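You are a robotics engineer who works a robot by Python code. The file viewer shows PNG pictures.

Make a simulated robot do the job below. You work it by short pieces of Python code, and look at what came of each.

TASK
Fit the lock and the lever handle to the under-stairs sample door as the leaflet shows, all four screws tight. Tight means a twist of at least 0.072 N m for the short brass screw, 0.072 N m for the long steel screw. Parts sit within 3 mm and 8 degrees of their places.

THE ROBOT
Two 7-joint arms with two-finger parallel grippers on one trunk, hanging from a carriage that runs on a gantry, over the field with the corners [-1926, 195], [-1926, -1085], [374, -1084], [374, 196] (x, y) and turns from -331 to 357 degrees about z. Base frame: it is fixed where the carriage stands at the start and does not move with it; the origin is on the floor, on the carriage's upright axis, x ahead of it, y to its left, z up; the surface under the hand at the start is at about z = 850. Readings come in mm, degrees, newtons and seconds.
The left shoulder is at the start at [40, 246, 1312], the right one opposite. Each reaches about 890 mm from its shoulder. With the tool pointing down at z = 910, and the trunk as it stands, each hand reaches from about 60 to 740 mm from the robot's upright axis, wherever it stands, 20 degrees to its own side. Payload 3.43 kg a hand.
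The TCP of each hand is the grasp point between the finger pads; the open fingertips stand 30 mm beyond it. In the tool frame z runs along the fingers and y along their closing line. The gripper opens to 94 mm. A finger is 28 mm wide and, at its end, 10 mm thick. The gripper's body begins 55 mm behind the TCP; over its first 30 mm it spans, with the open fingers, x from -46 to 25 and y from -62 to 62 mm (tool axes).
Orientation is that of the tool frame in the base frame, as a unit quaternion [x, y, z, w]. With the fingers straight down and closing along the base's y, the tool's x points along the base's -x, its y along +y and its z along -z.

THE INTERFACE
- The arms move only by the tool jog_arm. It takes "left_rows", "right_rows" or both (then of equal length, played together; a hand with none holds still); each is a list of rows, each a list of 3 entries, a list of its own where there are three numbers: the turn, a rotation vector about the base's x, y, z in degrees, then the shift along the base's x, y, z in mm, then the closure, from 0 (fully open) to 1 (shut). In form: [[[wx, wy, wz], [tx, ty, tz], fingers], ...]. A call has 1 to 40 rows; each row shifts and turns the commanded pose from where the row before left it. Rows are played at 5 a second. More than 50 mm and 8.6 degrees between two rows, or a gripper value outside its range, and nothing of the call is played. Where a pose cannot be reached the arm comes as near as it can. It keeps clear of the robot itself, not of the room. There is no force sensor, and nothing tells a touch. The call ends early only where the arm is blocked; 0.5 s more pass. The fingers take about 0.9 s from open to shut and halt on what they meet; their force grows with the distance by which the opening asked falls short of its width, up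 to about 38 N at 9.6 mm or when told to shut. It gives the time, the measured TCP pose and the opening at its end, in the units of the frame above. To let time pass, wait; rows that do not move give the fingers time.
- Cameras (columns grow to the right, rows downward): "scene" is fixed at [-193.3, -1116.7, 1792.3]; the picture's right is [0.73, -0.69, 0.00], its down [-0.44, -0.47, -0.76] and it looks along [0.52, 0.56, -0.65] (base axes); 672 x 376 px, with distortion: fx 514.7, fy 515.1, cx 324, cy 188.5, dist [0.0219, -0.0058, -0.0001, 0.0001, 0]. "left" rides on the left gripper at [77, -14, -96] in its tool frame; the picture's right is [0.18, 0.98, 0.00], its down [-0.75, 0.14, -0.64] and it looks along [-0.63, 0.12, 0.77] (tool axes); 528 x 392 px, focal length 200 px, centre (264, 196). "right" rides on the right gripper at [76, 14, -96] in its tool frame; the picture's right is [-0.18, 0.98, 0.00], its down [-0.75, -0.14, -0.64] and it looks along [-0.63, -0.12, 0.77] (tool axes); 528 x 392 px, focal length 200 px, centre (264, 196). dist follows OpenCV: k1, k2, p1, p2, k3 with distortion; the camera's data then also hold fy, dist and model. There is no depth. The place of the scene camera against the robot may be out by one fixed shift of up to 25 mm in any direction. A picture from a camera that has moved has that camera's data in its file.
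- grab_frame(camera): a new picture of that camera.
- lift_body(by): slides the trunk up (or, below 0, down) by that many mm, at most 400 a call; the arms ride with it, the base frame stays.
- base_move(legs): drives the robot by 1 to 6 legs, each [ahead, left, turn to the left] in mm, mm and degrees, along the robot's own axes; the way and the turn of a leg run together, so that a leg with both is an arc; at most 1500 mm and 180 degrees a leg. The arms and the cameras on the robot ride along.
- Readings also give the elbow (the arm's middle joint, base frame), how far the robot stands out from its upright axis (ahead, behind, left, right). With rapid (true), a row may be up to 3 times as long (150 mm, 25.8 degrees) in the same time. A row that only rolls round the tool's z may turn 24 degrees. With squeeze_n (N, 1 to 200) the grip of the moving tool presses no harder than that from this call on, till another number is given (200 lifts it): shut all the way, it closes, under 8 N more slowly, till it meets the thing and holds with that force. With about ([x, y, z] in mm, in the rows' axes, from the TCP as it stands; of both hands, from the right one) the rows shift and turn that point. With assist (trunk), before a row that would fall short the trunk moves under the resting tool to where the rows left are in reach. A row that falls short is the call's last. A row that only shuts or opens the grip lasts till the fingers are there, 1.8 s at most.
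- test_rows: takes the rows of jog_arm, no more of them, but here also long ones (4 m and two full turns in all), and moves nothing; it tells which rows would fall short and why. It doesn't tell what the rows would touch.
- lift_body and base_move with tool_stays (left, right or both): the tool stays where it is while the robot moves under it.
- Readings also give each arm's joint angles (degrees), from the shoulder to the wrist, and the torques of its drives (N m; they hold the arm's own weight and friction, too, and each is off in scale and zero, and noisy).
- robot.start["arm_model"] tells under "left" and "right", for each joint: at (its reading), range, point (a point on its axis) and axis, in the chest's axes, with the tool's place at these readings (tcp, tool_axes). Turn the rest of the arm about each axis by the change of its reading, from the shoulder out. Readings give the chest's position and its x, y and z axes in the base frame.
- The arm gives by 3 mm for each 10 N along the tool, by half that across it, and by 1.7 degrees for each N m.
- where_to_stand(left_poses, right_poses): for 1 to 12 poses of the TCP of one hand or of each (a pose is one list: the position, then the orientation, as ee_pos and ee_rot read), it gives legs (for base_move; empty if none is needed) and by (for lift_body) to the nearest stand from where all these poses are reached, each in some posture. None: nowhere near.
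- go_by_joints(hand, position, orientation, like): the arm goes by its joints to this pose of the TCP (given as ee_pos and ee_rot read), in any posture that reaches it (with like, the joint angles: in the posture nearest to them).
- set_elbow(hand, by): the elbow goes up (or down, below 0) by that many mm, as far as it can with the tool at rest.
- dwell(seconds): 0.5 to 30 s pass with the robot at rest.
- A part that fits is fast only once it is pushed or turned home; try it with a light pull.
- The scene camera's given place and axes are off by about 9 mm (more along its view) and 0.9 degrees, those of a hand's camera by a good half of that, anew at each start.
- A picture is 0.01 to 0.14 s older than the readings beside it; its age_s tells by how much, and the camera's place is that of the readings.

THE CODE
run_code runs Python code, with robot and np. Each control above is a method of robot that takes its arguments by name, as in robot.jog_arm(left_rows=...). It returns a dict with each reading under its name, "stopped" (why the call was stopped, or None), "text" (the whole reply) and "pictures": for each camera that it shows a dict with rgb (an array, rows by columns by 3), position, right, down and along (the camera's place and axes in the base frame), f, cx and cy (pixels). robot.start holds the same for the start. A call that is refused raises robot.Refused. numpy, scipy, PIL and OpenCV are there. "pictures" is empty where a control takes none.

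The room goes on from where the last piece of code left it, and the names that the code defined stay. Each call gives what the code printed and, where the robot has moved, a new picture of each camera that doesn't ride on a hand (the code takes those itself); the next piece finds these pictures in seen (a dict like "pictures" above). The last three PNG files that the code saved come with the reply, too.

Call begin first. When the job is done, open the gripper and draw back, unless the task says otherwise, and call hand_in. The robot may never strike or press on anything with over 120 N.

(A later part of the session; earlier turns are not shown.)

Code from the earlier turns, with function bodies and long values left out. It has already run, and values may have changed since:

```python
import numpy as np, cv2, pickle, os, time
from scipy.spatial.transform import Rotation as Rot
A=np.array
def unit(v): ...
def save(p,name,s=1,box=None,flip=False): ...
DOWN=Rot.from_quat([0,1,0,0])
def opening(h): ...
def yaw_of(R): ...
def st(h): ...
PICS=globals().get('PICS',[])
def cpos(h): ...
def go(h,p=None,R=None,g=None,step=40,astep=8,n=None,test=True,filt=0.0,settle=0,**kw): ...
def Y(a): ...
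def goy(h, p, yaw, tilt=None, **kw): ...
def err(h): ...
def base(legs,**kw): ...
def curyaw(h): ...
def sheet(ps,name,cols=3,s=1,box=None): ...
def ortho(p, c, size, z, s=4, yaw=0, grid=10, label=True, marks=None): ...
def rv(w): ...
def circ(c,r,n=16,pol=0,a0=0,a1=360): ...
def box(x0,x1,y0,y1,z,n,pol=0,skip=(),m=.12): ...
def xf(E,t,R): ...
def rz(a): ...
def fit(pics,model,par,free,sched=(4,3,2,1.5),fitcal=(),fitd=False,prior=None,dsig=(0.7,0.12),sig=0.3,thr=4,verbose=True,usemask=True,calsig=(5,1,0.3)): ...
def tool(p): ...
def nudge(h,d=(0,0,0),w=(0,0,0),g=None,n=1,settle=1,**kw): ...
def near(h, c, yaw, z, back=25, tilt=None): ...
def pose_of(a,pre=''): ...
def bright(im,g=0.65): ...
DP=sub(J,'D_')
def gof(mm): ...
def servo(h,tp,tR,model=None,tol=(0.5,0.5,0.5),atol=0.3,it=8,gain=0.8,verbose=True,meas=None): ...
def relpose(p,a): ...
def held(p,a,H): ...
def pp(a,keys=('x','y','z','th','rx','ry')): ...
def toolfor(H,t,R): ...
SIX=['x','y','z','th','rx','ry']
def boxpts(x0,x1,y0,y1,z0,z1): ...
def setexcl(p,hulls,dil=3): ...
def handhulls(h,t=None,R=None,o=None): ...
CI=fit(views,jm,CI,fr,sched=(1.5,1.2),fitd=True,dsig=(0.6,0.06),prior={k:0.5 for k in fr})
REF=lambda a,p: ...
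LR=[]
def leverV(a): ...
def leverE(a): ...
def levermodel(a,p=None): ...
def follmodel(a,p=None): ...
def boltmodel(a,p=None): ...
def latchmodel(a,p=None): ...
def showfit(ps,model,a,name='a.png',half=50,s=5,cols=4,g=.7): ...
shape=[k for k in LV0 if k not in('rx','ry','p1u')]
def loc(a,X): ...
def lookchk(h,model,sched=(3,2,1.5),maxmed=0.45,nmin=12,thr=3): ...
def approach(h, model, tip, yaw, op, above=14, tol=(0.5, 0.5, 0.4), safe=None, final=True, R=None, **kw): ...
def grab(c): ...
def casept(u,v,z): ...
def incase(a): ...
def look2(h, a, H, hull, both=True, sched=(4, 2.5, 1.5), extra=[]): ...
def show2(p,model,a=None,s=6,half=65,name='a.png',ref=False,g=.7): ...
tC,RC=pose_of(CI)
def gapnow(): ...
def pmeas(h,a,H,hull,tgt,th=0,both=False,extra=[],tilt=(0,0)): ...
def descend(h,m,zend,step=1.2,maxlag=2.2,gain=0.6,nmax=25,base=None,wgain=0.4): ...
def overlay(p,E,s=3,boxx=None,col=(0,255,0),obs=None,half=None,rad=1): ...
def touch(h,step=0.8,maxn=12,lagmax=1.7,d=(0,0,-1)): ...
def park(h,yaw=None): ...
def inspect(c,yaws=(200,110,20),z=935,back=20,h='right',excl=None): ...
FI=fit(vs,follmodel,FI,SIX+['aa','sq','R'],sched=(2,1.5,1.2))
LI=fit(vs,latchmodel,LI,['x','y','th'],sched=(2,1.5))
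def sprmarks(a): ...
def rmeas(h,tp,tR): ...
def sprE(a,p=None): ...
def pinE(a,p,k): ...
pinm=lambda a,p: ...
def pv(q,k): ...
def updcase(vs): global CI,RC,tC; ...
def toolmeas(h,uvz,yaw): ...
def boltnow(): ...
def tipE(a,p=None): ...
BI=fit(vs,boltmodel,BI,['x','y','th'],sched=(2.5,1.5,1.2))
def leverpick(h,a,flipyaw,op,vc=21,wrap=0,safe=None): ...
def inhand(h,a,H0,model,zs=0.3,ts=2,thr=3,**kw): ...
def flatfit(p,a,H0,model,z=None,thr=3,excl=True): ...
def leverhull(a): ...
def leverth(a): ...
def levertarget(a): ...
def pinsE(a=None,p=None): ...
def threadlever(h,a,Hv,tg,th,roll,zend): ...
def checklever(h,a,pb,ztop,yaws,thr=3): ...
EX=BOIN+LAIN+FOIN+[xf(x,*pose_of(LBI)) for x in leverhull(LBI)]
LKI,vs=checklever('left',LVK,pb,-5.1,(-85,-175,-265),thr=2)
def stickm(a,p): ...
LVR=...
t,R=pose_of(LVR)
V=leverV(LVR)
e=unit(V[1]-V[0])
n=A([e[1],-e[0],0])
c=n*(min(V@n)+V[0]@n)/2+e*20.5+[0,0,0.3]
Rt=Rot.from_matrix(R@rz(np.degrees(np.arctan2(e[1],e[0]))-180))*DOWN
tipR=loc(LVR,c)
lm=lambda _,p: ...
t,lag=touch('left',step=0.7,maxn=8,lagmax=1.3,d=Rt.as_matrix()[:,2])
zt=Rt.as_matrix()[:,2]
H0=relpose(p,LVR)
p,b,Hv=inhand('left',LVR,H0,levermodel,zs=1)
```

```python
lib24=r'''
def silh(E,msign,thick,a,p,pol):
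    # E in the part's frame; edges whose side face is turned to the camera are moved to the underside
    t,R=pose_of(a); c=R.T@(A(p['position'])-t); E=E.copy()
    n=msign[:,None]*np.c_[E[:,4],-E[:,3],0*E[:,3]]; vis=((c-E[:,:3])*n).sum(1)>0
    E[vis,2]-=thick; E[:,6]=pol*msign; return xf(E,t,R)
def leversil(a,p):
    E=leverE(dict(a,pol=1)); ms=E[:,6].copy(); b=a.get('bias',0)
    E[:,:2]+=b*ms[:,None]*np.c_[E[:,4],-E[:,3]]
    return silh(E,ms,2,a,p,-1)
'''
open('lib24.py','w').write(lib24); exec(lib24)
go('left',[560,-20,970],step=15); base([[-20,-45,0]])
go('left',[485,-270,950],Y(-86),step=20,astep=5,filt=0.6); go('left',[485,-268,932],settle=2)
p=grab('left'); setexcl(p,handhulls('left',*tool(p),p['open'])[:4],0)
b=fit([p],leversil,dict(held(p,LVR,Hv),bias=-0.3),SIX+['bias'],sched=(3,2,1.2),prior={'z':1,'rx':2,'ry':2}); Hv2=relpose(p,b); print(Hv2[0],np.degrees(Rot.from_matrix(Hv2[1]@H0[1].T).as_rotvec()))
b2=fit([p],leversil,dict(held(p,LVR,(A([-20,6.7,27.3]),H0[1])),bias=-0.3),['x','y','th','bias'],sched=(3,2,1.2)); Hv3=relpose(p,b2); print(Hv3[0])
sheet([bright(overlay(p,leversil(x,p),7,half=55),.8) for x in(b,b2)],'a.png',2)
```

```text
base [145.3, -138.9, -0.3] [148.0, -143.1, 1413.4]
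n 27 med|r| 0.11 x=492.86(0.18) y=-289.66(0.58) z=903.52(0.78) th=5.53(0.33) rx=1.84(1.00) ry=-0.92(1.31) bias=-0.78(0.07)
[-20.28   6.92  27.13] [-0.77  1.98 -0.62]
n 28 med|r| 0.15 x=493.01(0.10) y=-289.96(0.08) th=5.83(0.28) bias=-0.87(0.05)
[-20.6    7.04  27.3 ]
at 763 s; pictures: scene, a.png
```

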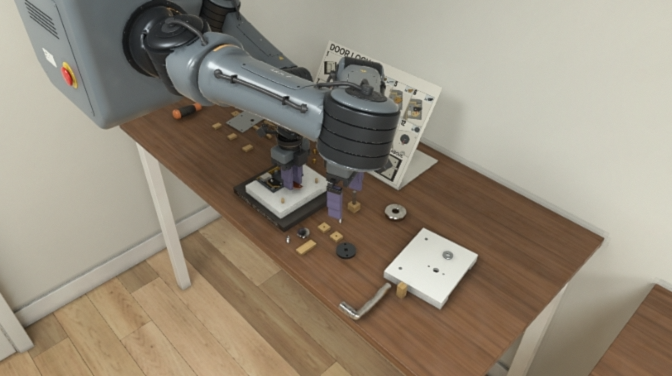

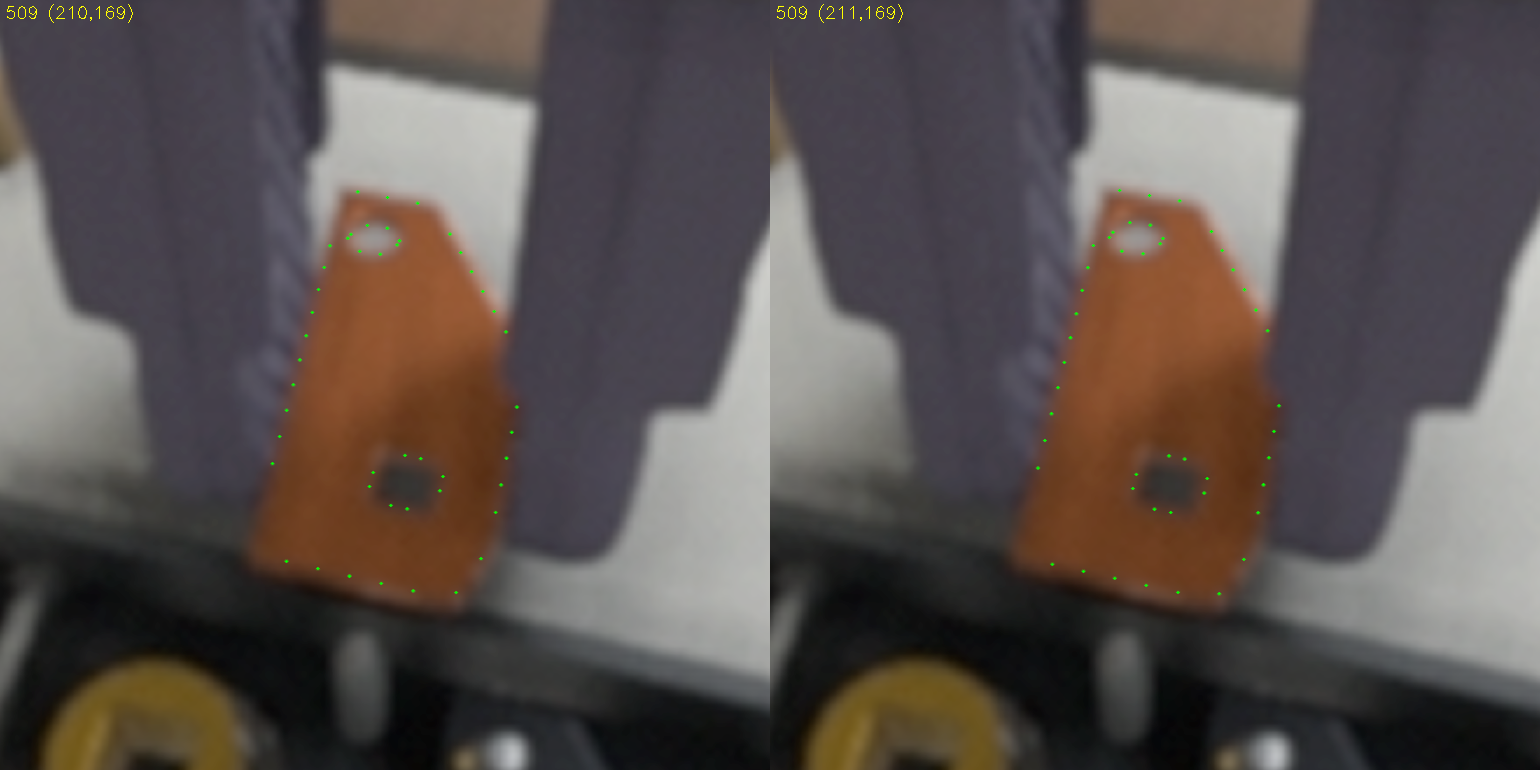

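```python
go('left',[485,-292,930],settle=2)
p=grab('left'); setexcl(p,handhulls('left',*tool(p),p['open'])[:4],0)
b=fit([p],leversil,dict(held(p,LVR,Hv3),bias=-0.8),SIX+['bias'],sched=(3,2,1.2),prior={'z':1,'rx':1.5,'ry':1.5}); Hv=relpose(p,b); print(Hv[0],np.degrees(Rot.from_matrix(Hv[1]@H0[1].T).as_rotvec()))
i1=bright(overlay(p,leversil(b,p),7,half=55),.8)
tg,th=levertarget(LVR); print(tg,th)
tp,tR=toolfor(Hv,casept(tg[0],tg[1],12),rv([0,2,0])@RC@rz(th)); print(tp,yaw_of(tR))
nudge('left',[0,0,14]); go('left',tp+[0,0,5],tR,settle=1,filt=0.5,step=15)
m=pmeas('left',LVR,Hv,leverhull(LVR),[tg[0],tg[1],7],th=th,extra=EX,tilt=(0,2))
go('left',tp,tR,settle=1)
p,e,w=servo('left',None,None,meas=m,tol=(0.6,0.6,0.9),atol=0.6,it=8)
save(np.hstack([i1,bright(overlay(p,np.vstack([levermodel(p['part']),pinsE()]),7,half=55),.7)]),'a.png')
```

```text
n 21 med|r| 0.11 x=494.43(0.18) y=-311.69(0.58) z=900.20(0.77) th=5.41(0.40) rx=0.41(1.00) ry=-0.43(1.17) bias=-0.64(0.08)
[-20.48   6.99  27.68] [-0.24  0.52 -0.45]
[-16.1 -63.3] 5.705108802475111
[ 461.09 -220.34  937.63] -85.33012372800226
servo 1 e [0.   0.42 0.22] w [-0.02  0.02  0.34] (156, 0.22, [0.13, 0.11, 0.1]) id 512
at 767 s; pictures: scene, a.png
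```

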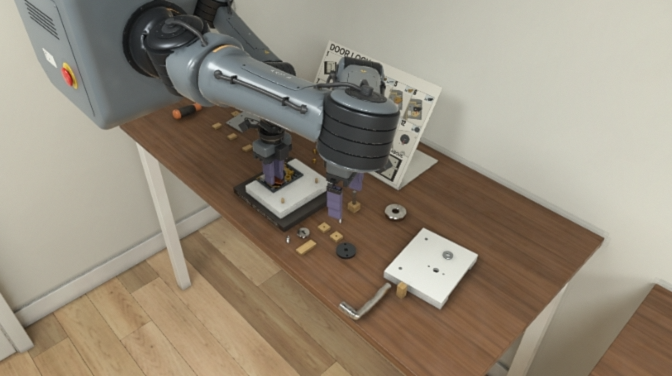

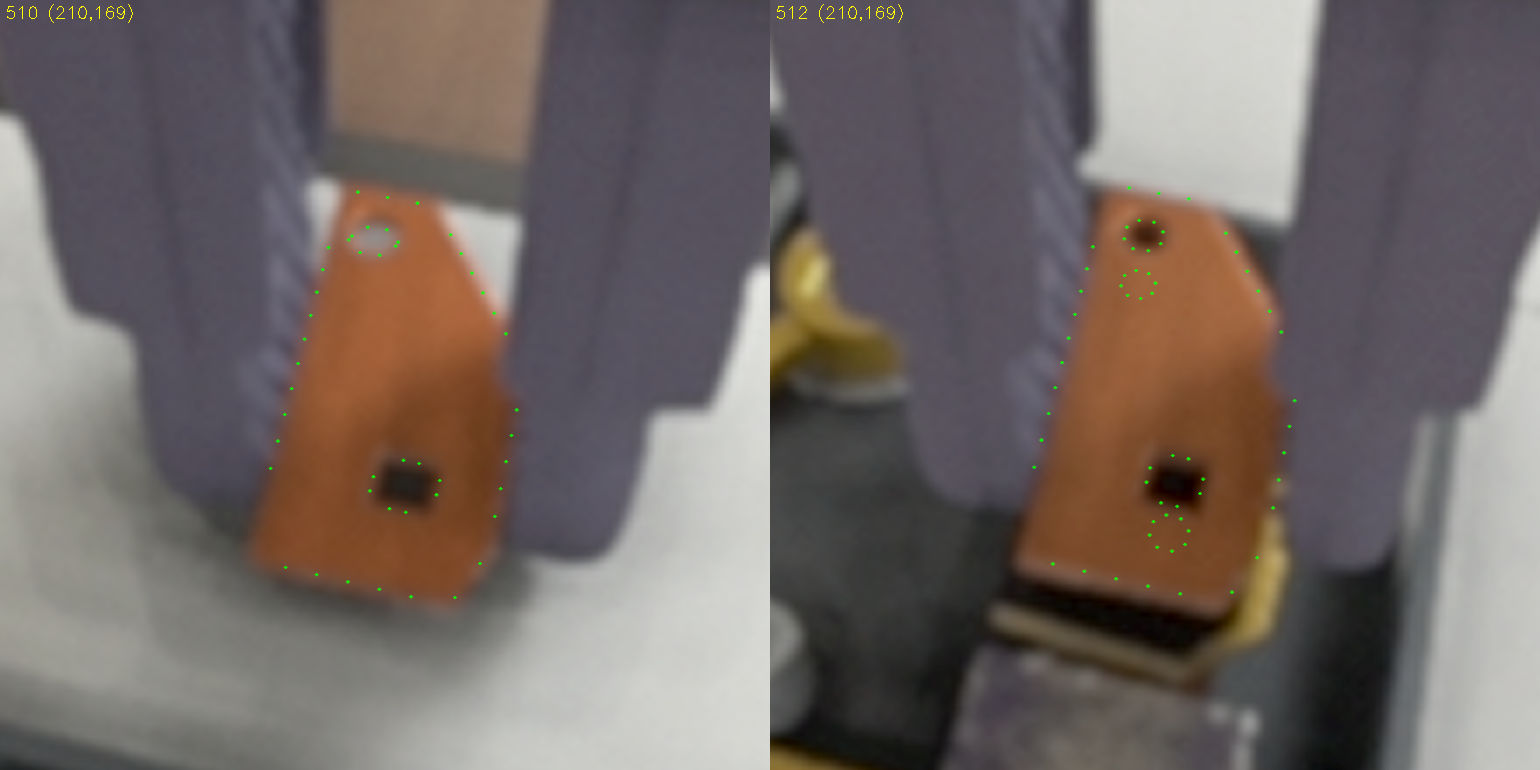

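```python
m=pmeas('left',LVR,Hv,leverhull(LVR),[tg[0],tg[1],2.8],th=th,extra=EX,tilt=(0,2))
p,e,w=servo('left',None,None,meas=m,tol=(0.3,0.3,0.7),atol=0.6,it=12,gain=0.7)
p,lag,b0=descend('left',m,-1.2,step=0.8,maxlag=2.2,gain=0.4)
show2(p,lambda a: np.vstack([levermodel(a)]),half=60,s=6,name='b.png',g=.7)
```

```text
servo 5 e [ 0.11 -0.05 -0.28] w [-0.1   0.02 -0.19] (151, 0.23, [0.12, 0.11, 0.1]) id 518
0 520 at [-16.31 -63.19   1.89] w [-0.13 -0.01  0.3 ] lag -0.4 [17.34 10.51  3.11 -0.11]
1 521 at [-16.4  -63.09   0.83] w [-0.12  0.05  0.31] lag -0.4 [18.32 10.94  3.38 -0.28]
2 522 at [-16.23 -63.26   1.08] w [-0.14  0.09 -0.18] lag 0.8 [17.35 10.66  3.1  -0.16]
3 523 at [-16.26 -63.19   1.01] w [-0.14  0.06 -0.19] lag 1.3 [17.86 10.73  3.15 -0.14]
4 524 at [-16.44 -62.98  -0.39] w [ 0.18 -0.22  0.17] lag 0.7 [17.01 11.33  3.75  0.19]
5 525 at [-16.45 -63.02  -1.39] w [ 0.03 -0.31  0.25] lag 0.4 [17.15 11.65  3.04  0.58]
at 773 s; pictures: scene, b.png
```

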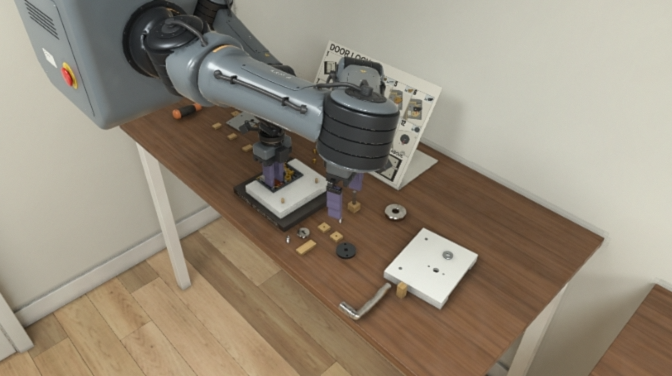

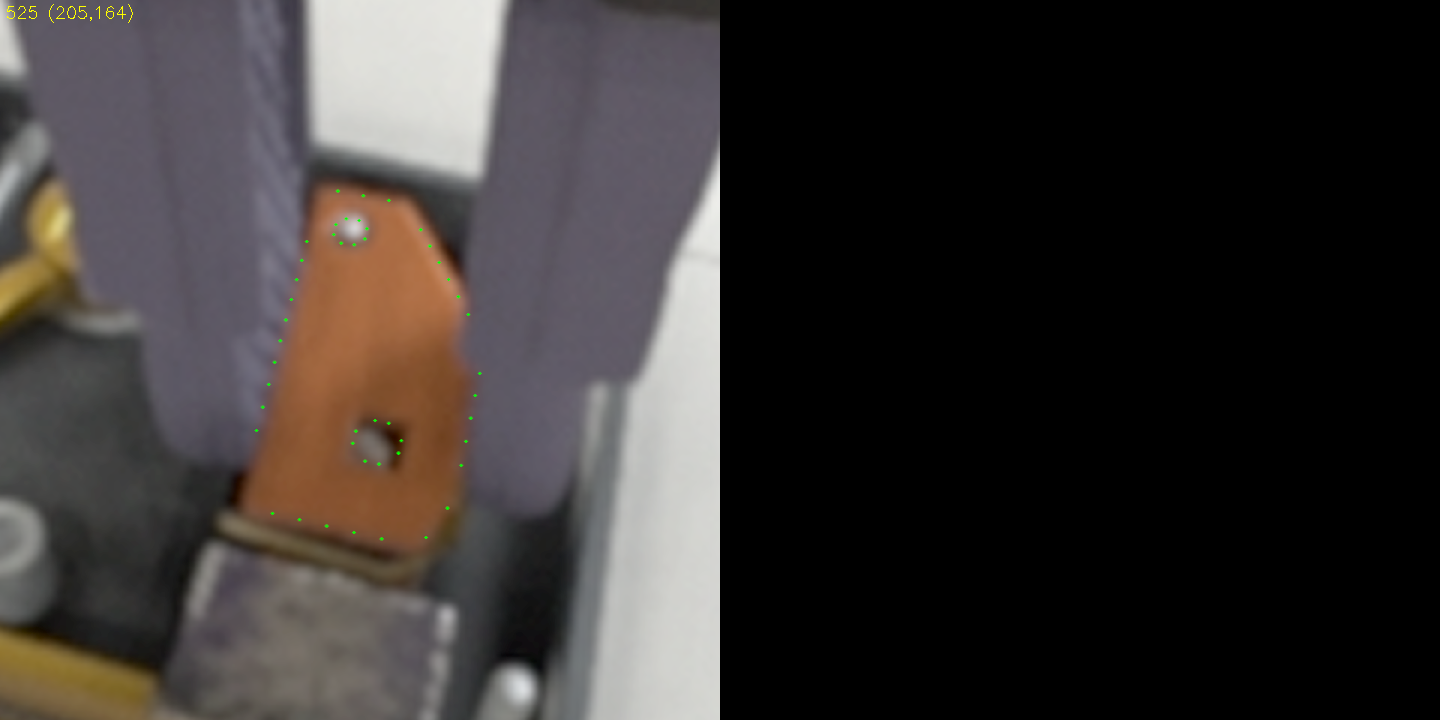

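```python
pb=p['part']
nudge('left',[0.0,0.5,0],g=gof(27),settle=3,squeeze_n=200); nudge('left',[0,0,25],n=4)
park('left'); go('right',[480,-300,1000])
a0=dict(pb,rx=0,ry=0,z=casept(0,0,-2.9)[2])
vs=inspect(casept(0,-40,0),yaws=(265,185,105,25),z=940,back=15); updcase(vs)
LRI=fit(vs,levermodel,a0,SIX,sched=(3,2,1.5,1.2)); print('red',incase(LRI))
FI=fit(vs,follmodel,FI,['x','y','z','th'],sched=(2,1.5,1.2)); print('follower',incase(FI))
LI=fit(vs,latchmodel,LI,['x','y','z','th'],sched=(2,1.5)); print('latch',incase(LI))
BI=fit(vs,lambda a,p: boltmodel(a)[:24],BI,['x','y'],sched=(2,1.5)); print('bolt',incase(BI))
sheet([bright(ortho(q,casept(0,-34,0),(95,115),casept(0,0,-4)[2],6,grid=0),.6) for q in (vs[0],vs[1],vs[3])],'a.png',3)
```

```text
case (array([-0.6 , -0.6 ,  5.73]), array([-0.01,  0.03,  0.01]))
n 161 med|r| 0.20 x=467.86(0.05) y=-240.22(0.04) z=895.72(0.11) th=6.68(0.15) rx=-0.59(0.28) ry=0.23(0.40)
red (array([-16.45, -63.09,  -2.06]), array([-0.57,  0.23,  6.53]))
n 169 med|r| 0.25 x=498.86(0.03) y=-232.33(0.03) z=897.40(0.06) th=92.67(0.16)
follower (array([ 14.56, -55.28,  -0.36]), array([-1.69, -0.73, 92.51]))
n 169 med|r| 0.31 x=522.20(0.04) y=-188.99(0.03) z=897.43(0.07) th=0.69(0.12)
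latch (array([ 38.02, -12.  ,  -0.32]), array([ 0.  , -0.03,  0.54]))
n 88 med|r| 0.18 x=457.78(0.04) y=-176.89(0.04)
bolt (array([-26.37,   0.27,  -0.58]), array([-0.16,  0.09, -0.17]))
at 793 s; pictures: scene, a.png
```

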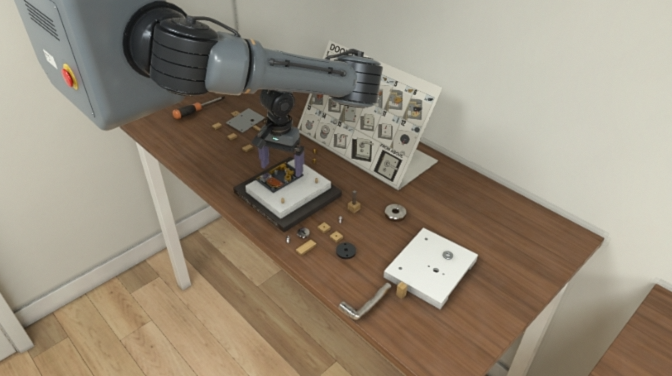

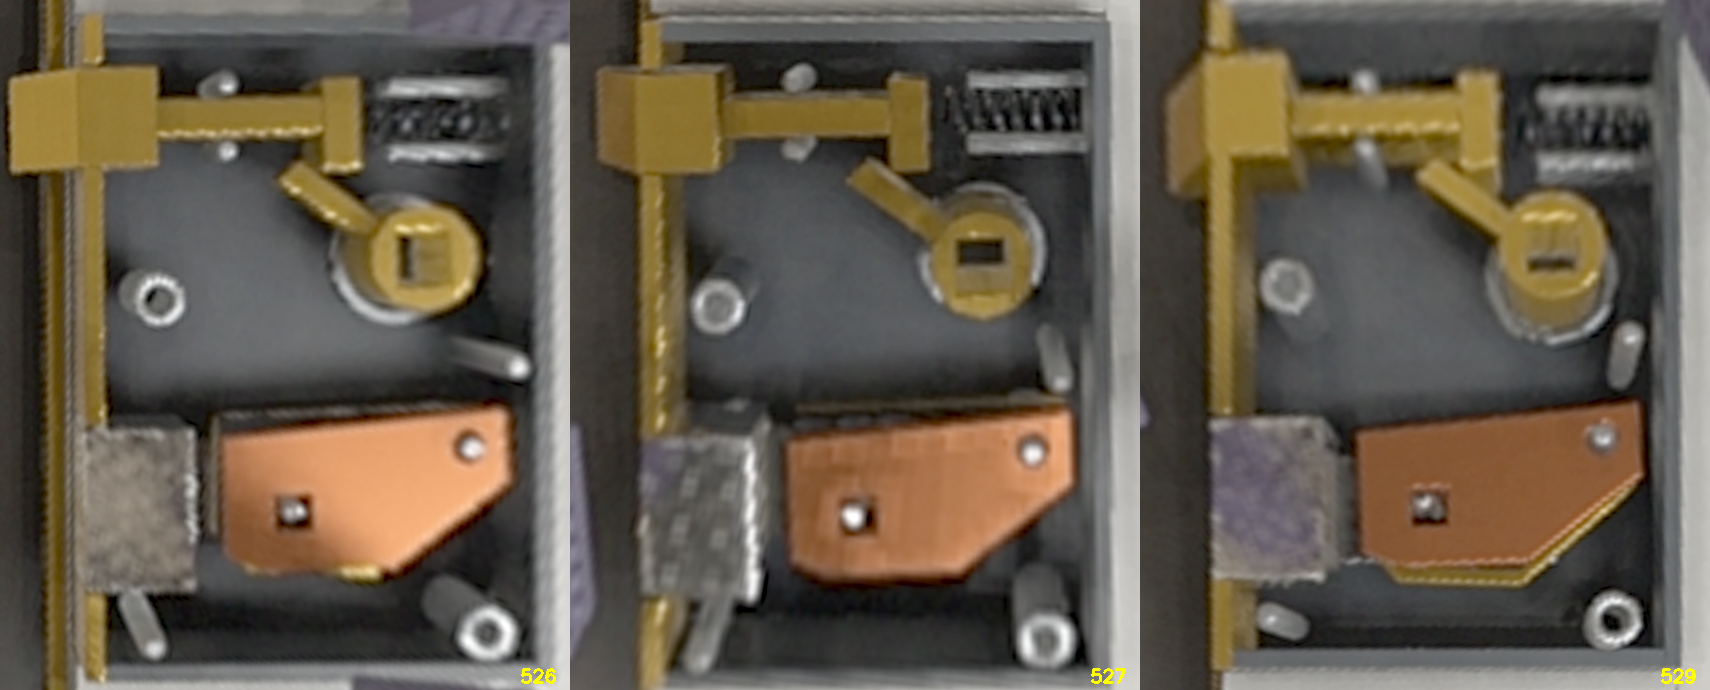

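```python
park('right'); base([[20,60,0]])
CV=[]
goy('left',[600,120,960],-100)
for yw in (-100,-180,-260,-10): CV.append(near('left',(620,142),yw,915,25))
def coverE(a):
    L=a['L']/2; E=[box(-L,L,a['v0'],a['v1'],0,[14,10,14,10],pol=1)]
    for k,n in (('h',12),('a',8),('b',8),('c',8),('d',8)): E.append(circ([a[k+'u'],a[k+'v'],0],a[k+'r'],n,pol=-1))
    return np.vstack(E)
def covermodel(a,p=None): return xf(coverE(a),*pose_of(a))
sheet([bright(ortho(q,(620,142),(130,140),852,4),.8) for q in CV[:3]],'a.png',3)
```

```text
base [170.8, -82.3, -0.1] [168.1, -82.2, 1414.4]
530 [615.7, 117.4, 915.0] -100 err [-0.5  -0.5  -0.25] j [80, 33, -119, 93, -56, -10, 49] 1411.0
531 [595.0, 142.0, 915.0] -180 err [ 1.3   0.65 -0.65] j [82, 36, -124, 97, -52, -10, -31] 1413.4
532 [615.7, 166.6, 915.0] -260 err [ 0.05  0.85 -0.  ] j [84, 38, -125, 94, -51, -7, -115] 1409.2
533 [644.6, 137.7, 915.0] -10 err [-0.05  0.35  0.15] j [58, 36, -82, 82, -74, -23, 121] 1410.5
at 813 s; pictures: scene, a.png
```

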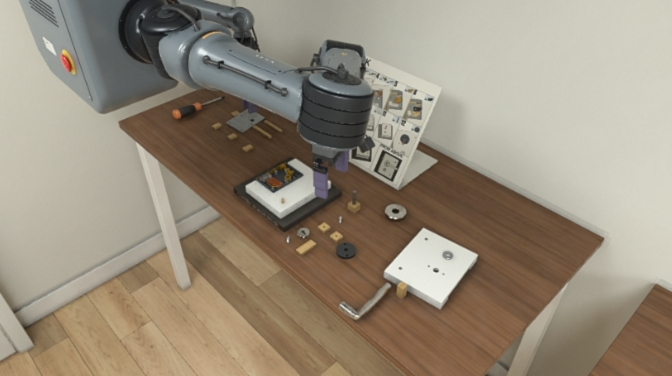

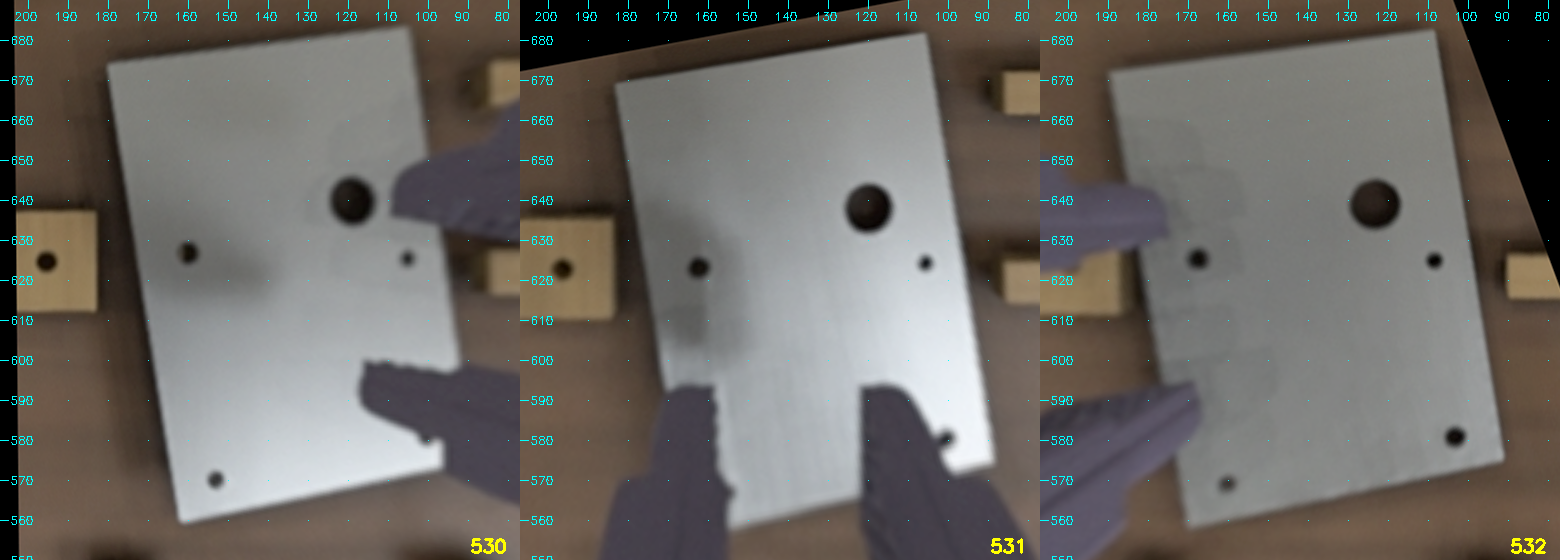

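```python
CO=dict(x=616,y=175,z=862,th=9,rx=8,ry=0,L=108,v0=-76,v1=0,hu=14,hv=-55,hr=6,au=8,av=-12,ar=2.6,bu=-46,bv=-65,br=2.6,cu=-2,cv=-67,cr=2.3,du=-46,dv=-10,dr=2.3)
for q in CV: setexcl(q,handhulls('left',*tool(q),q['open'])[:4],2)
CO=fit(CV,covermodel,CO,SIX,sched=(8,6,4,3,2),dsig=(0.45,0.06))
CO=fit(CV,covermodel,CO,SIX+['L','v0','v1','hr','ar','br','cr','dr','hu','hv','au','av','bu','bv'],sched=(2,1.5,1.2),fitd=True,dsig=(0.45,0.06))
t,R=pose_of(CO); print(xf(A([[54,0,-2],[54,-76,-2],[-54,-76,-2],[-54,0,-2.]]),t,R))
showfit(CV,covermodel,CO,half=(130,105),s=3,cols=2,g=.8)
```

```text
n 291 med|r| 0.69 x=615.98(0.05) y=173.26(0.04) z=865.00(0.14) th=9.02(0.05) rx=8.98(0.16) ry=-1.10(0.14)
n 313 med|r| 0.10 x=615.97(0.24) y=173.28(0.24) z=862.17(0.29) th=9.36(0.05) rx=6.82(0.13) ry=0.07(0.11) L=108.50(0.12) v0=-76.31(0.07) v1=0.28(0.06) hr=5.94(0.04) ar=2.27(0.04) br=2.36(0.05) cr=1.66(0.04) dr=1.87(0.04) hu=14.02(0.06) hv=-54.97(0.07) au=7.96(0.07) av=-12.10(0.08) bu=-46.01(0.08) bv=-64.99(0.09)
[[669.25 182.24 861.16]
 [681.6  107.78 852.24]
 [575.03  90.34 850.28]
 [562.68 164.8  859.21]]
at 813 s; pictures: a.png
```

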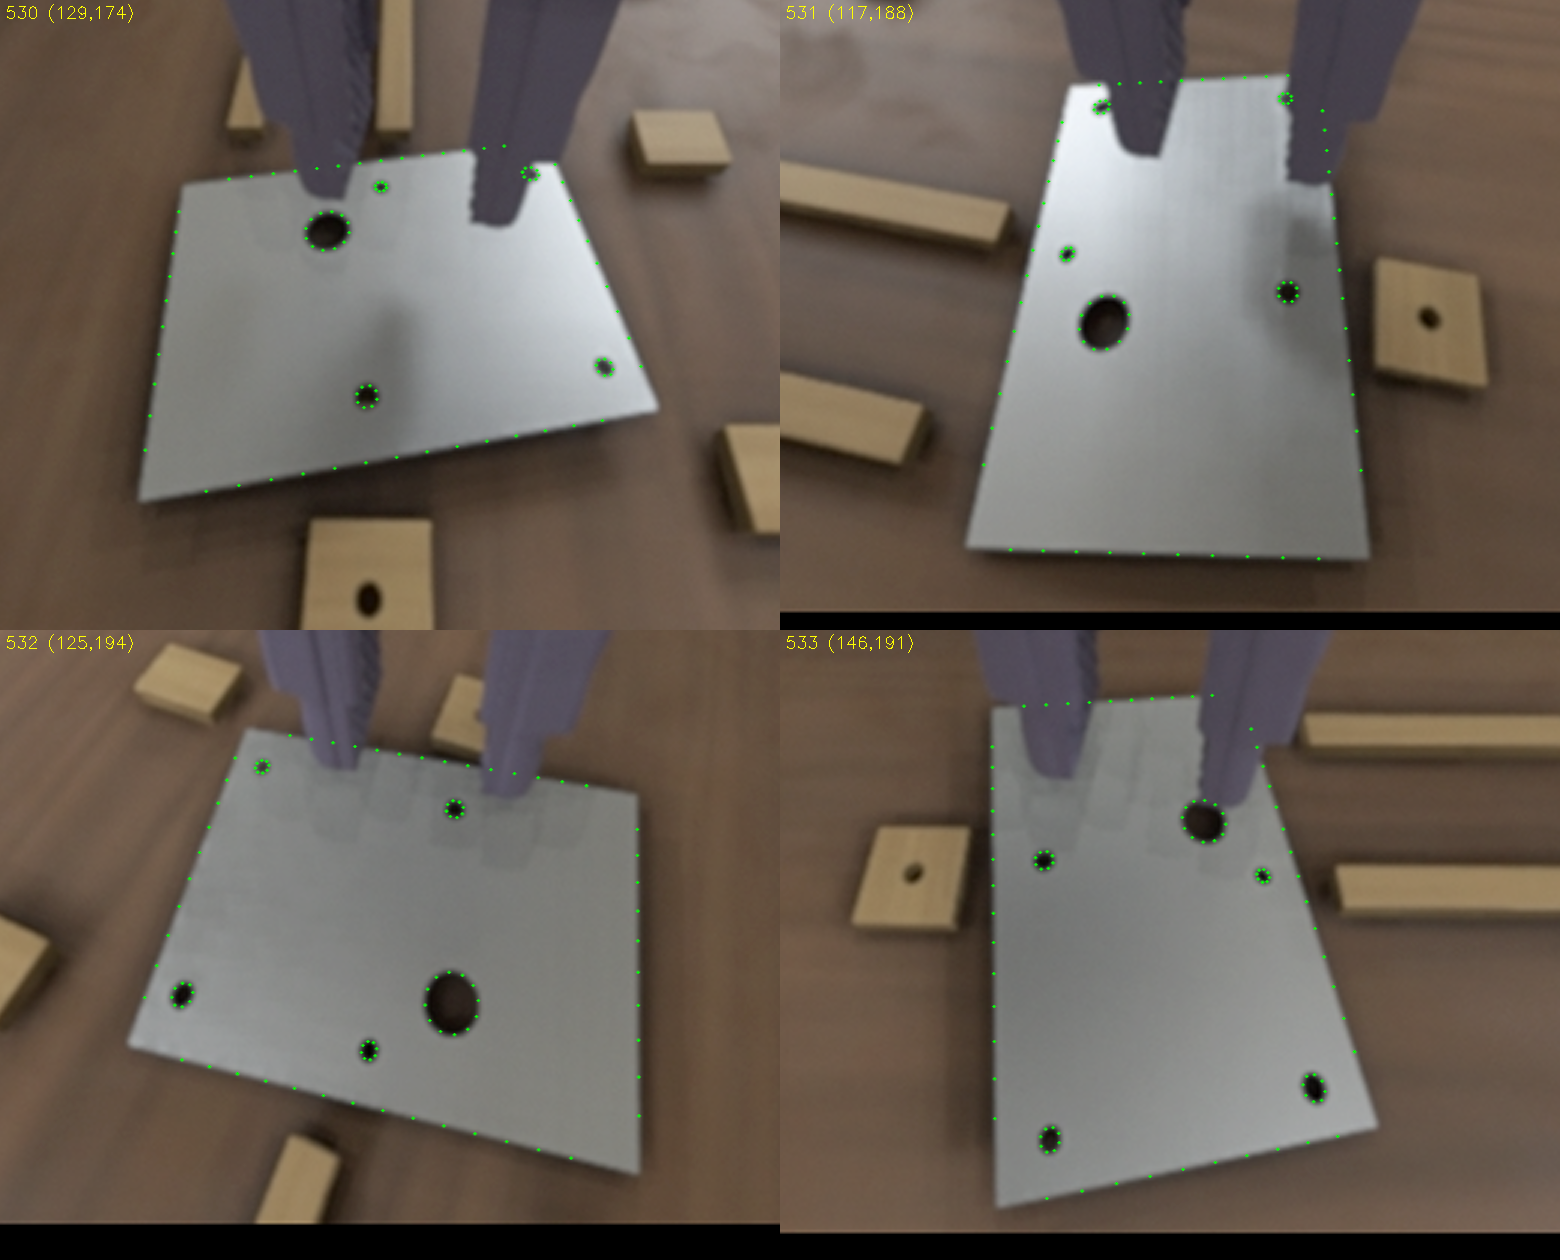

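```python
cvm=lambda _,p: covermodel(CO)
t,R=pose_of(CO)
Rt=Rot.from_matrix(R@rv([-0.6,0,0])@rz(-180))*DOWN; tipC=loc(CO,[15,-38,0.3])
print(xf(A([[x,y,0] for x in(-14,14) for y in(-51.5,-41.5,41.5,51.5)],float),loc(CO,[15,-38,-2]),Rt.as_matrix()).round(1).tolist())
goy('left',[630,140,940],-170,g=gof(83))
p=approach('left',cvm,tipC,yaw_of(Rt) if yaw_of(Rt)<0 else yaw_of(Rt)-360,83,above=10,tol=(0.7,0.5,0.8),R=Rt,safe=25)
t,lag=touch('left',step=0.7,maxn=8,lagmax=1.3)
p=lookchk('left',cvm); H0=relpose(p,CO); print(H0[0]); save(bright(overlay(p,covermodel(CO),3,(90,130,450,392)),.8),'a.png')
```

```text
[[614.8, 187.0, 861.3], [616.4, 177.2, 860.2], [629.9, 95.7, 851.3], [631.5, 85.9, 850.2], [642.4, 191.5, 861.8], [644.0, 181.7, 860.7], [657.5, 100.3, 851.8], [659.1, 90.5, 850.7]]
servo 3 e [-0.11  0.13 -0.28] w [ 0.01 -0.11  0.14] (92, 0.14, [0.12, 0.16, 0.15]) id 537
servo 8 e [-0.33 -0.4   0.69] w [-0.21 -0.42  0.26] (92, 0.12, [0.11, 0.15, 0.14]) id 546
touch [(886.3, -0.2, 20.92), (886.3, 0.6, 21.43), (885.6, 0.5, 20.92), (885.48, 0.8, 20.11), (885.11, 0.9, 19.03), (885.07, 1.6, 19.67)]
[-15.12 -37.8   27.05]
at 831 s; pictures: scene, a.png
```

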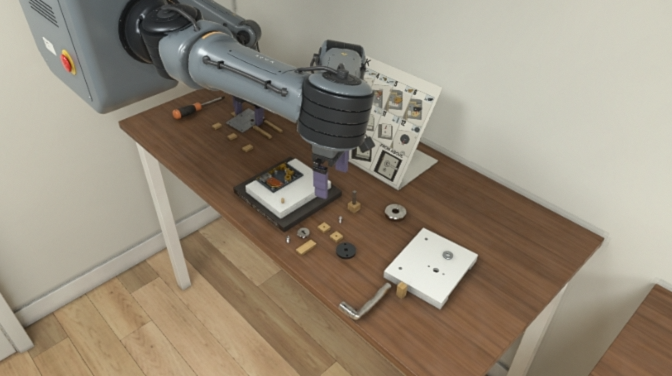

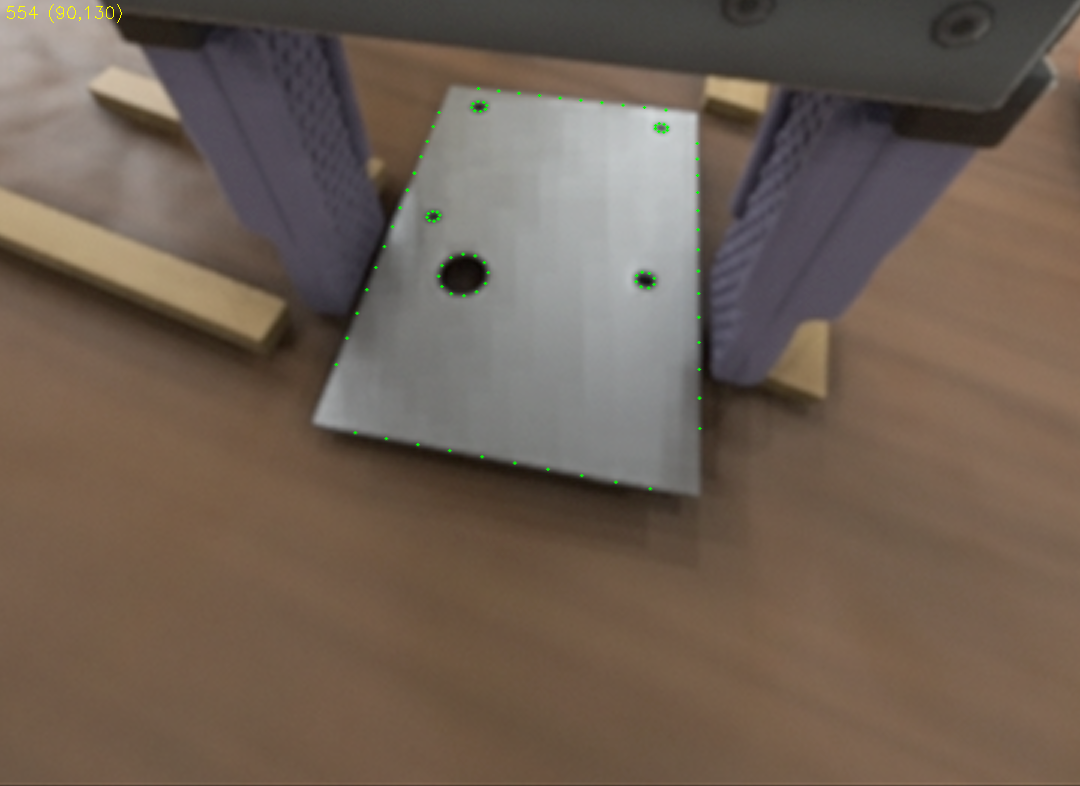

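```python
import types
names=[k for k,v in globals().items() if isinstance(v,types.FunctionType)]
print(names)
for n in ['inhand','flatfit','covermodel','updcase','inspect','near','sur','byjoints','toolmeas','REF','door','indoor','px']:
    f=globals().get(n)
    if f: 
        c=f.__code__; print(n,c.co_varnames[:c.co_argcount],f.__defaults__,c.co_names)
print(CO); print(CI); print(DP); print(H0)
st('left'); st('right'); print(err('left'))
p=grab('left'); save(bright(overlay(p,covermodel(CO,p),2)),'a.png')
```

```text
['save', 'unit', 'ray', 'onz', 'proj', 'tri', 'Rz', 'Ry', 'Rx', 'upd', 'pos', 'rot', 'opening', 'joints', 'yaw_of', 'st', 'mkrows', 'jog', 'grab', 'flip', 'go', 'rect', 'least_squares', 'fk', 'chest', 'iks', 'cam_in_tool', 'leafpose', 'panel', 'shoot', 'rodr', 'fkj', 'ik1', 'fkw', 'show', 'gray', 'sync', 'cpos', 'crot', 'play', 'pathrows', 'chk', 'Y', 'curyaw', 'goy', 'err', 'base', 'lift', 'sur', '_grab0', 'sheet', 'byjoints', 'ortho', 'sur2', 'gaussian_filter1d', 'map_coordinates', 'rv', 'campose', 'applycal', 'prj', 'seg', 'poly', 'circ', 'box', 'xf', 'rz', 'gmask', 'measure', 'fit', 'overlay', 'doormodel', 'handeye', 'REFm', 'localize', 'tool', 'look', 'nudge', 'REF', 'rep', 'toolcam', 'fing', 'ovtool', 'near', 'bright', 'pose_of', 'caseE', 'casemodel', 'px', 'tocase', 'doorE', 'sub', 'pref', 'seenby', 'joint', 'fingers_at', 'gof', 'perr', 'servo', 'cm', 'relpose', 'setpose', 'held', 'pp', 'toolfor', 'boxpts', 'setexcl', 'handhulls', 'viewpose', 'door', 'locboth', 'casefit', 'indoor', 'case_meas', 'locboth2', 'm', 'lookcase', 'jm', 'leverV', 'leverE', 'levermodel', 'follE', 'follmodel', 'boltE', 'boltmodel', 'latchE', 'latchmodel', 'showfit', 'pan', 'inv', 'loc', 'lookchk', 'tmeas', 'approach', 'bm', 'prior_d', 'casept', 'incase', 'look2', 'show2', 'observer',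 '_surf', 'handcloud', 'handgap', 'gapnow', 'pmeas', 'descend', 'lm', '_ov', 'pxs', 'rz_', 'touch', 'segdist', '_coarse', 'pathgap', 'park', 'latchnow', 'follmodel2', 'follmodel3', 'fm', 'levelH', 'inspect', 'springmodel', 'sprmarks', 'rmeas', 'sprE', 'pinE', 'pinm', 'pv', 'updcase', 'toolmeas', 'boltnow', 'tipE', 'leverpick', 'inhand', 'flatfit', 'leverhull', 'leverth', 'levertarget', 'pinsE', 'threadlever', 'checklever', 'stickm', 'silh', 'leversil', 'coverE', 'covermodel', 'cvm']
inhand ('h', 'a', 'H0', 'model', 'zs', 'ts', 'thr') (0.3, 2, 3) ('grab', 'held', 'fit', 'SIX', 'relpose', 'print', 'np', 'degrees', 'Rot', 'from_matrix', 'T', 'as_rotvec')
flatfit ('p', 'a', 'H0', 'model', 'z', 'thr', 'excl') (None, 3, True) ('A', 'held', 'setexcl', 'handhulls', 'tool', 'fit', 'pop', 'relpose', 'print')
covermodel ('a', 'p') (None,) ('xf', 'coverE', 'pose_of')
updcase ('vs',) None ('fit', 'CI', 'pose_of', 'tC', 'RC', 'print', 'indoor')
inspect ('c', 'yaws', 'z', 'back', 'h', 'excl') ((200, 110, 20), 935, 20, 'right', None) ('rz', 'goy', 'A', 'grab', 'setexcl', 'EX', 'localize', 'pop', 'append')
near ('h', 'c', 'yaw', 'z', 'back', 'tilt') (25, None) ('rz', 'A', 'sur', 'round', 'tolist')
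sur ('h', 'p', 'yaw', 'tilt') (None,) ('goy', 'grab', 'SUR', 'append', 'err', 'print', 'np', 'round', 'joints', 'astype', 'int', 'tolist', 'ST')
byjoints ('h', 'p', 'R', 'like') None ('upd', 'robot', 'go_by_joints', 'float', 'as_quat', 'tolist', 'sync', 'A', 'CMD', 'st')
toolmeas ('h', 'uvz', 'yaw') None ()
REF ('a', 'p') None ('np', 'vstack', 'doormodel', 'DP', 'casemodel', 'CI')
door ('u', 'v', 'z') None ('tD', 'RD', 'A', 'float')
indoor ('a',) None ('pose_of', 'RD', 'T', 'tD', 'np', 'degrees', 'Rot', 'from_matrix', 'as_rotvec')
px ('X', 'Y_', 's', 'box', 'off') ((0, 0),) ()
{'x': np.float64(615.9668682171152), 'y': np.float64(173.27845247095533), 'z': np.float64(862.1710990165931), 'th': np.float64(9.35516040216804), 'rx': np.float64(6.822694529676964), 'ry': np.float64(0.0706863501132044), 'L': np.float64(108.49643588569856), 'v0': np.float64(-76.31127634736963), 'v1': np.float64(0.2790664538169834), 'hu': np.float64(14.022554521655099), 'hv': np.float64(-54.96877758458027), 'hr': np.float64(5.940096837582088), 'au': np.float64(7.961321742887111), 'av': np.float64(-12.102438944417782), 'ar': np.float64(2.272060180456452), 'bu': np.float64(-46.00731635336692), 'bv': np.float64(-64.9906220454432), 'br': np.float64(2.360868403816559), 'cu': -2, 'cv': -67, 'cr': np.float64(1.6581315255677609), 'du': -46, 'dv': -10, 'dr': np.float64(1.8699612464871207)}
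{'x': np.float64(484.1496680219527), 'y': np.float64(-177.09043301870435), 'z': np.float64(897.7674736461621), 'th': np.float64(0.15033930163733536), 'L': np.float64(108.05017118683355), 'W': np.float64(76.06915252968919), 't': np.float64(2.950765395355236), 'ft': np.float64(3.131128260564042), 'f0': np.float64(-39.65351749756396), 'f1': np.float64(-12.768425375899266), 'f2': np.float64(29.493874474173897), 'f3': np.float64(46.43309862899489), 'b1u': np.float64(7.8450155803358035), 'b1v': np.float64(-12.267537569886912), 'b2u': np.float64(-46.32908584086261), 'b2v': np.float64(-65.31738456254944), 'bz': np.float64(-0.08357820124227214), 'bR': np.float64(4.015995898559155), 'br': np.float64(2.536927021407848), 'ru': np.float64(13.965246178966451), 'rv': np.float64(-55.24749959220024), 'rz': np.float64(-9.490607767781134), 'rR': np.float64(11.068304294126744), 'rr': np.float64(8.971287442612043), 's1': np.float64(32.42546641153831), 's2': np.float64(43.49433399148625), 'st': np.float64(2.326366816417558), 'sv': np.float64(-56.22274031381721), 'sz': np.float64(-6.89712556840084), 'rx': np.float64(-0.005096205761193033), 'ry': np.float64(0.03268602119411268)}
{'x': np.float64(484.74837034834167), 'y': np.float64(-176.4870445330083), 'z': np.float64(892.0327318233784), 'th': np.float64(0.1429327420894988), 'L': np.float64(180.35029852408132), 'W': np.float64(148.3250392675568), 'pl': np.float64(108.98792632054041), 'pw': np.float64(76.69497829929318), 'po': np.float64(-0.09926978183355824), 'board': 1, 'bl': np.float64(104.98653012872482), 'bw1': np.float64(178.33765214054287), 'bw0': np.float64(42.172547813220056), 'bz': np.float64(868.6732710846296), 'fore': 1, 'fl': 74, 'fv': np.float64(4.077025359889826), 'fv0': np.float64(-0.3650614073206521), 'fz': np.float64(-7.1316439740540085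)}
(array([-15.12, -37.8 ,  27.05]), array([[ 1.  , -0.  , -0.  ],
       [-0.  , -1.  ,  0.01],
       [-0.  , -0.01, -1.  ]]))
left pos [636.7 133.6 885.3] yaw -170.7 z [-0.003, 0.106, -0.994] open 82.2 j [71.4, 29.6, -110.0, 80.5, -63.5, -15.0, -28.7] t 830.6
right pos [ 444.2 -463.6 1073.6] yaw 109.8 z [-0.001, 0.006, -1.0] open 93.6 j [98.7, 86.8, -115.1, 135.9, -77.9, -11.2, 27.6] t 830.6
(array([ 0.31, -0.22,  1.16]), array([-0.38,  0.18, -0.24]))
at 831 s; pictures: a.png
```

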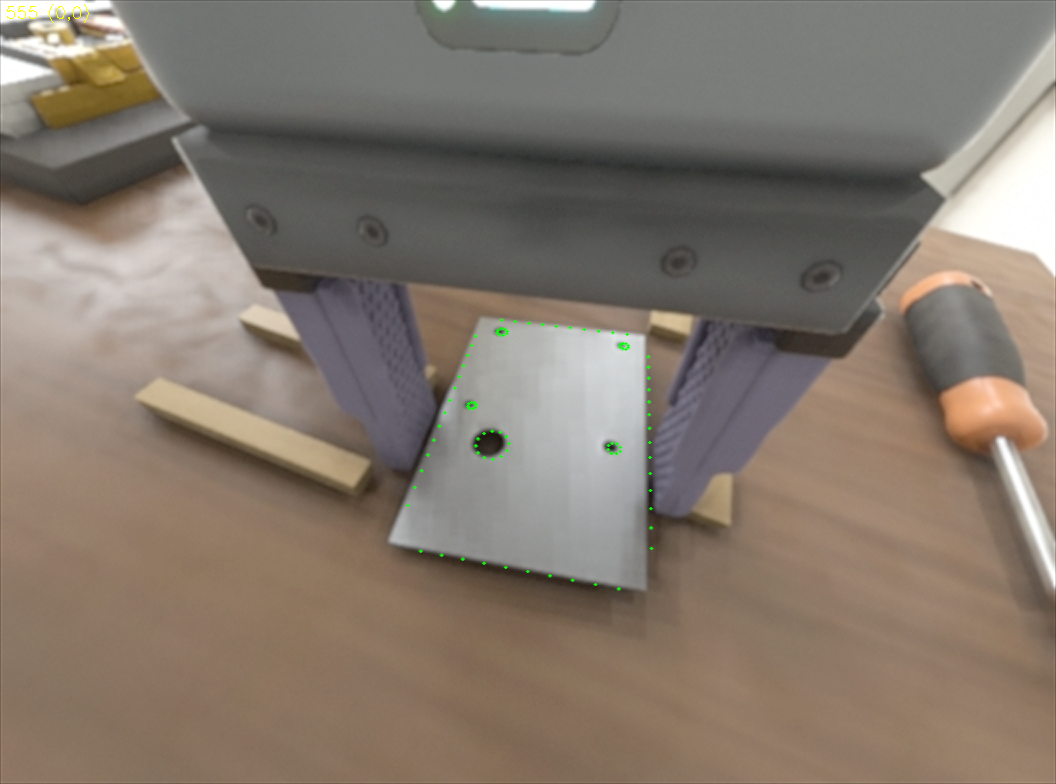

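```python
nudge('left',[0,0,0.5])
nudge('left',g=gof(77),settle=2)
print(opening('left'))
nudge('left',g=1,settle=2,squeeze_n=200)
st('left')
p1=grab('left')
nudge('left',[0,0,12],n=3,settle=1)
p2=grab('left'); st('left')
sheet([bright(overlay(q,covermodel(held(q,CO,H0),q),3,(150,120,380,320))) for q in (p1,p2)],'a.png',2)
```

```text
77.1
left pos [638.4 134.  884.8] yaw -170.9 z [-0.0, 0.104, -0.995] open 75.1 j [71.3, 29.6, -110.0, 80.6, -63.4, -15.2, -28.7] t 833.5
left pos [637.2 132.7 895.4] yaw -170.9 z [0.003, 0.118, -0.993] open 75.1 j [72.3, 29.9, -109.6, 82.0, -65.1, -15.5, -27.5] t 834.4
at 834 s; pictures: scene, a.png
```

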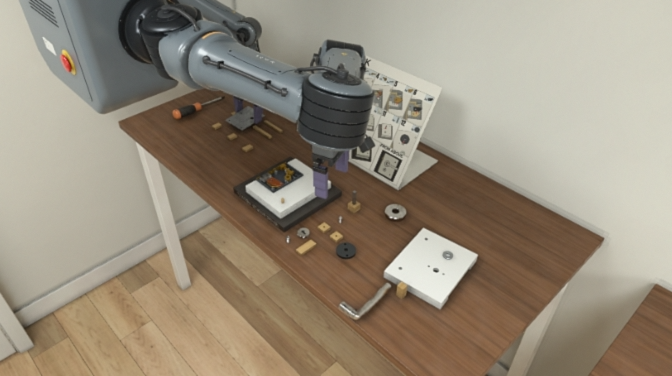

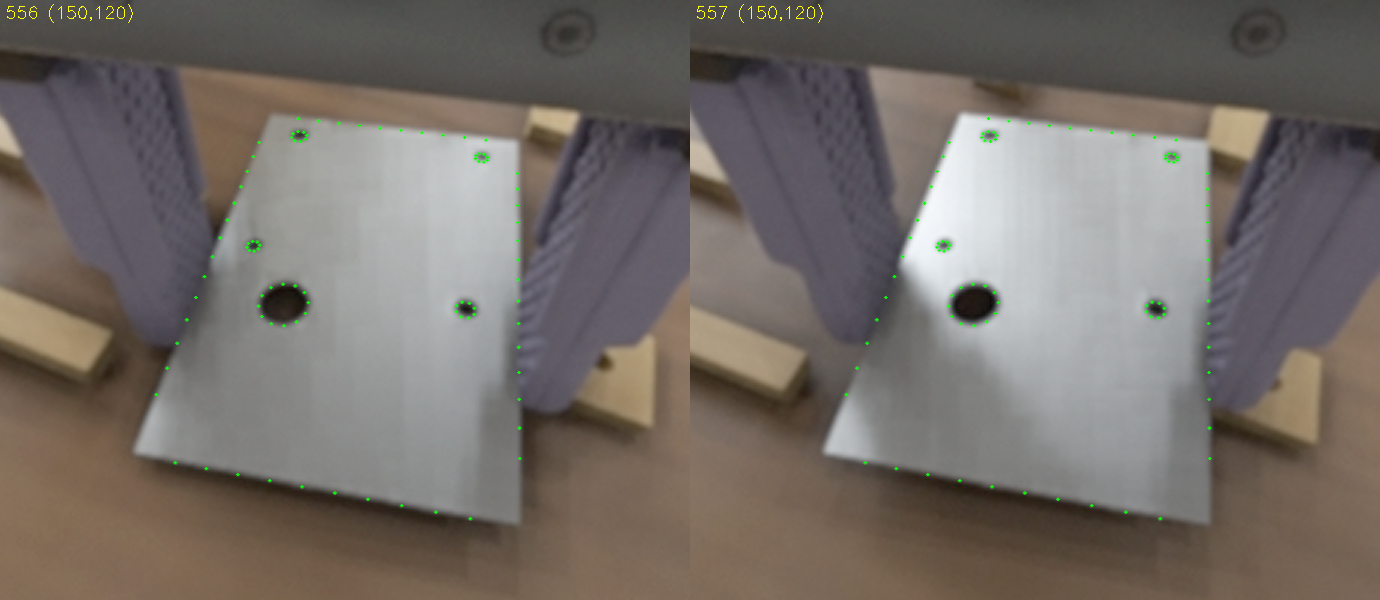

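```python
go('left',cpos('left')+[0,0,50],step=15)
go('left',[600,100,975],Y(-175),step=25,settle=1)
st('left')
r=inhand('left',CO,H0,covermodel); print(type(r), len(r))
p=PICS[-1]
for x in r: print(type(x))
```

```text
left pos [601.8 100.3 974.2] yaw -175.3 z [0.0, 0.0, -1.0] open 75.1 j [77.8, 36.9, -105.0, 101.0, -69.8, -13.7, -22.1] t 836.7
n 66 med|r| 0.21 x=581.88(0.11) y=135.99(0.08) z=946.86(0.20) th=4.35(0.12) rx=0.95(0.21) ry=0.41(0.18)
in hand [-16.   -37.73  27.08] [ 0.25 -0.61  0.44]
<class 'tuple'> 3
<class 'dict'>
<class 'dict'>
<class 'tuple'>
at 837 s; pictures: scene
```

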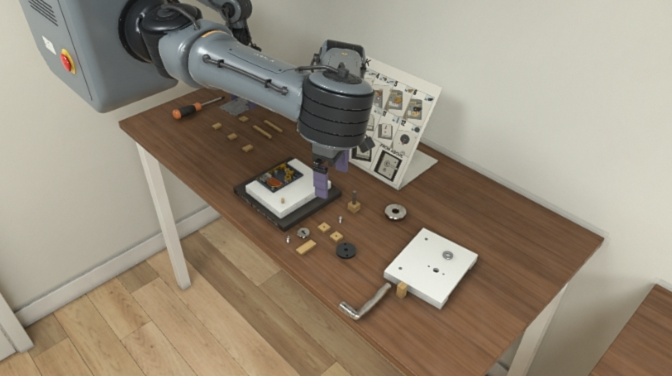

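```python
p,cvh,HC=r
print(pp(cvh))
base([[-20,-58,0]])
tp,tR=toolfor(HC,casept(0,0,45),pose_of(CI)[1])
print(tp,yaw_of(tR),curyaw('left'))
go('left',[tp[0],tp[1],985],tR,step=30)
go('left',tp,tR,step=20,settle=1)
st('left'); print('gap',gapnow())
COH=[boxpts(-54.3,54.3,-76.3,0.3,-2,0)]
p=look2('left',CO,HC,COH,both=False)
print(p['loc'],p['d'],incase(p['part']))
save(bright(overlay(p,np.vstack([covermodel(p['part']),REF({},p)]),3,(90,100,440,392))),'a.png')
```

```text
x=581.88 y=135.99 z=946.86 th=4.35 rx=0.95 ry=0.41
base [150.4, -138.9, -0.2] [149.0, -139.0, 1412.3]
[ 500.34 -214.21  970.58] -179.49119656908928 -175.2996809595787
left pos [ 501.5 -213.9  971.4] yaw -179.5 z [0.006, -0.012, -1.0] open 75.1 j [77.7, -3.0, -108.6, 89.3, -71.2, -12.5, 2.9] t 840.9
gap 174.28867460159518
(71, 0.15, [0.16, 0.19, 0.15]) [ 2.08  0.17 -1.42 -0.02 -0.03 -0.03] (array([ 1.45,  0.45, 44.86]), array([ 0.25,  0.03, -0.1 ]))
at 841 s; pictures: scene, a.png
```

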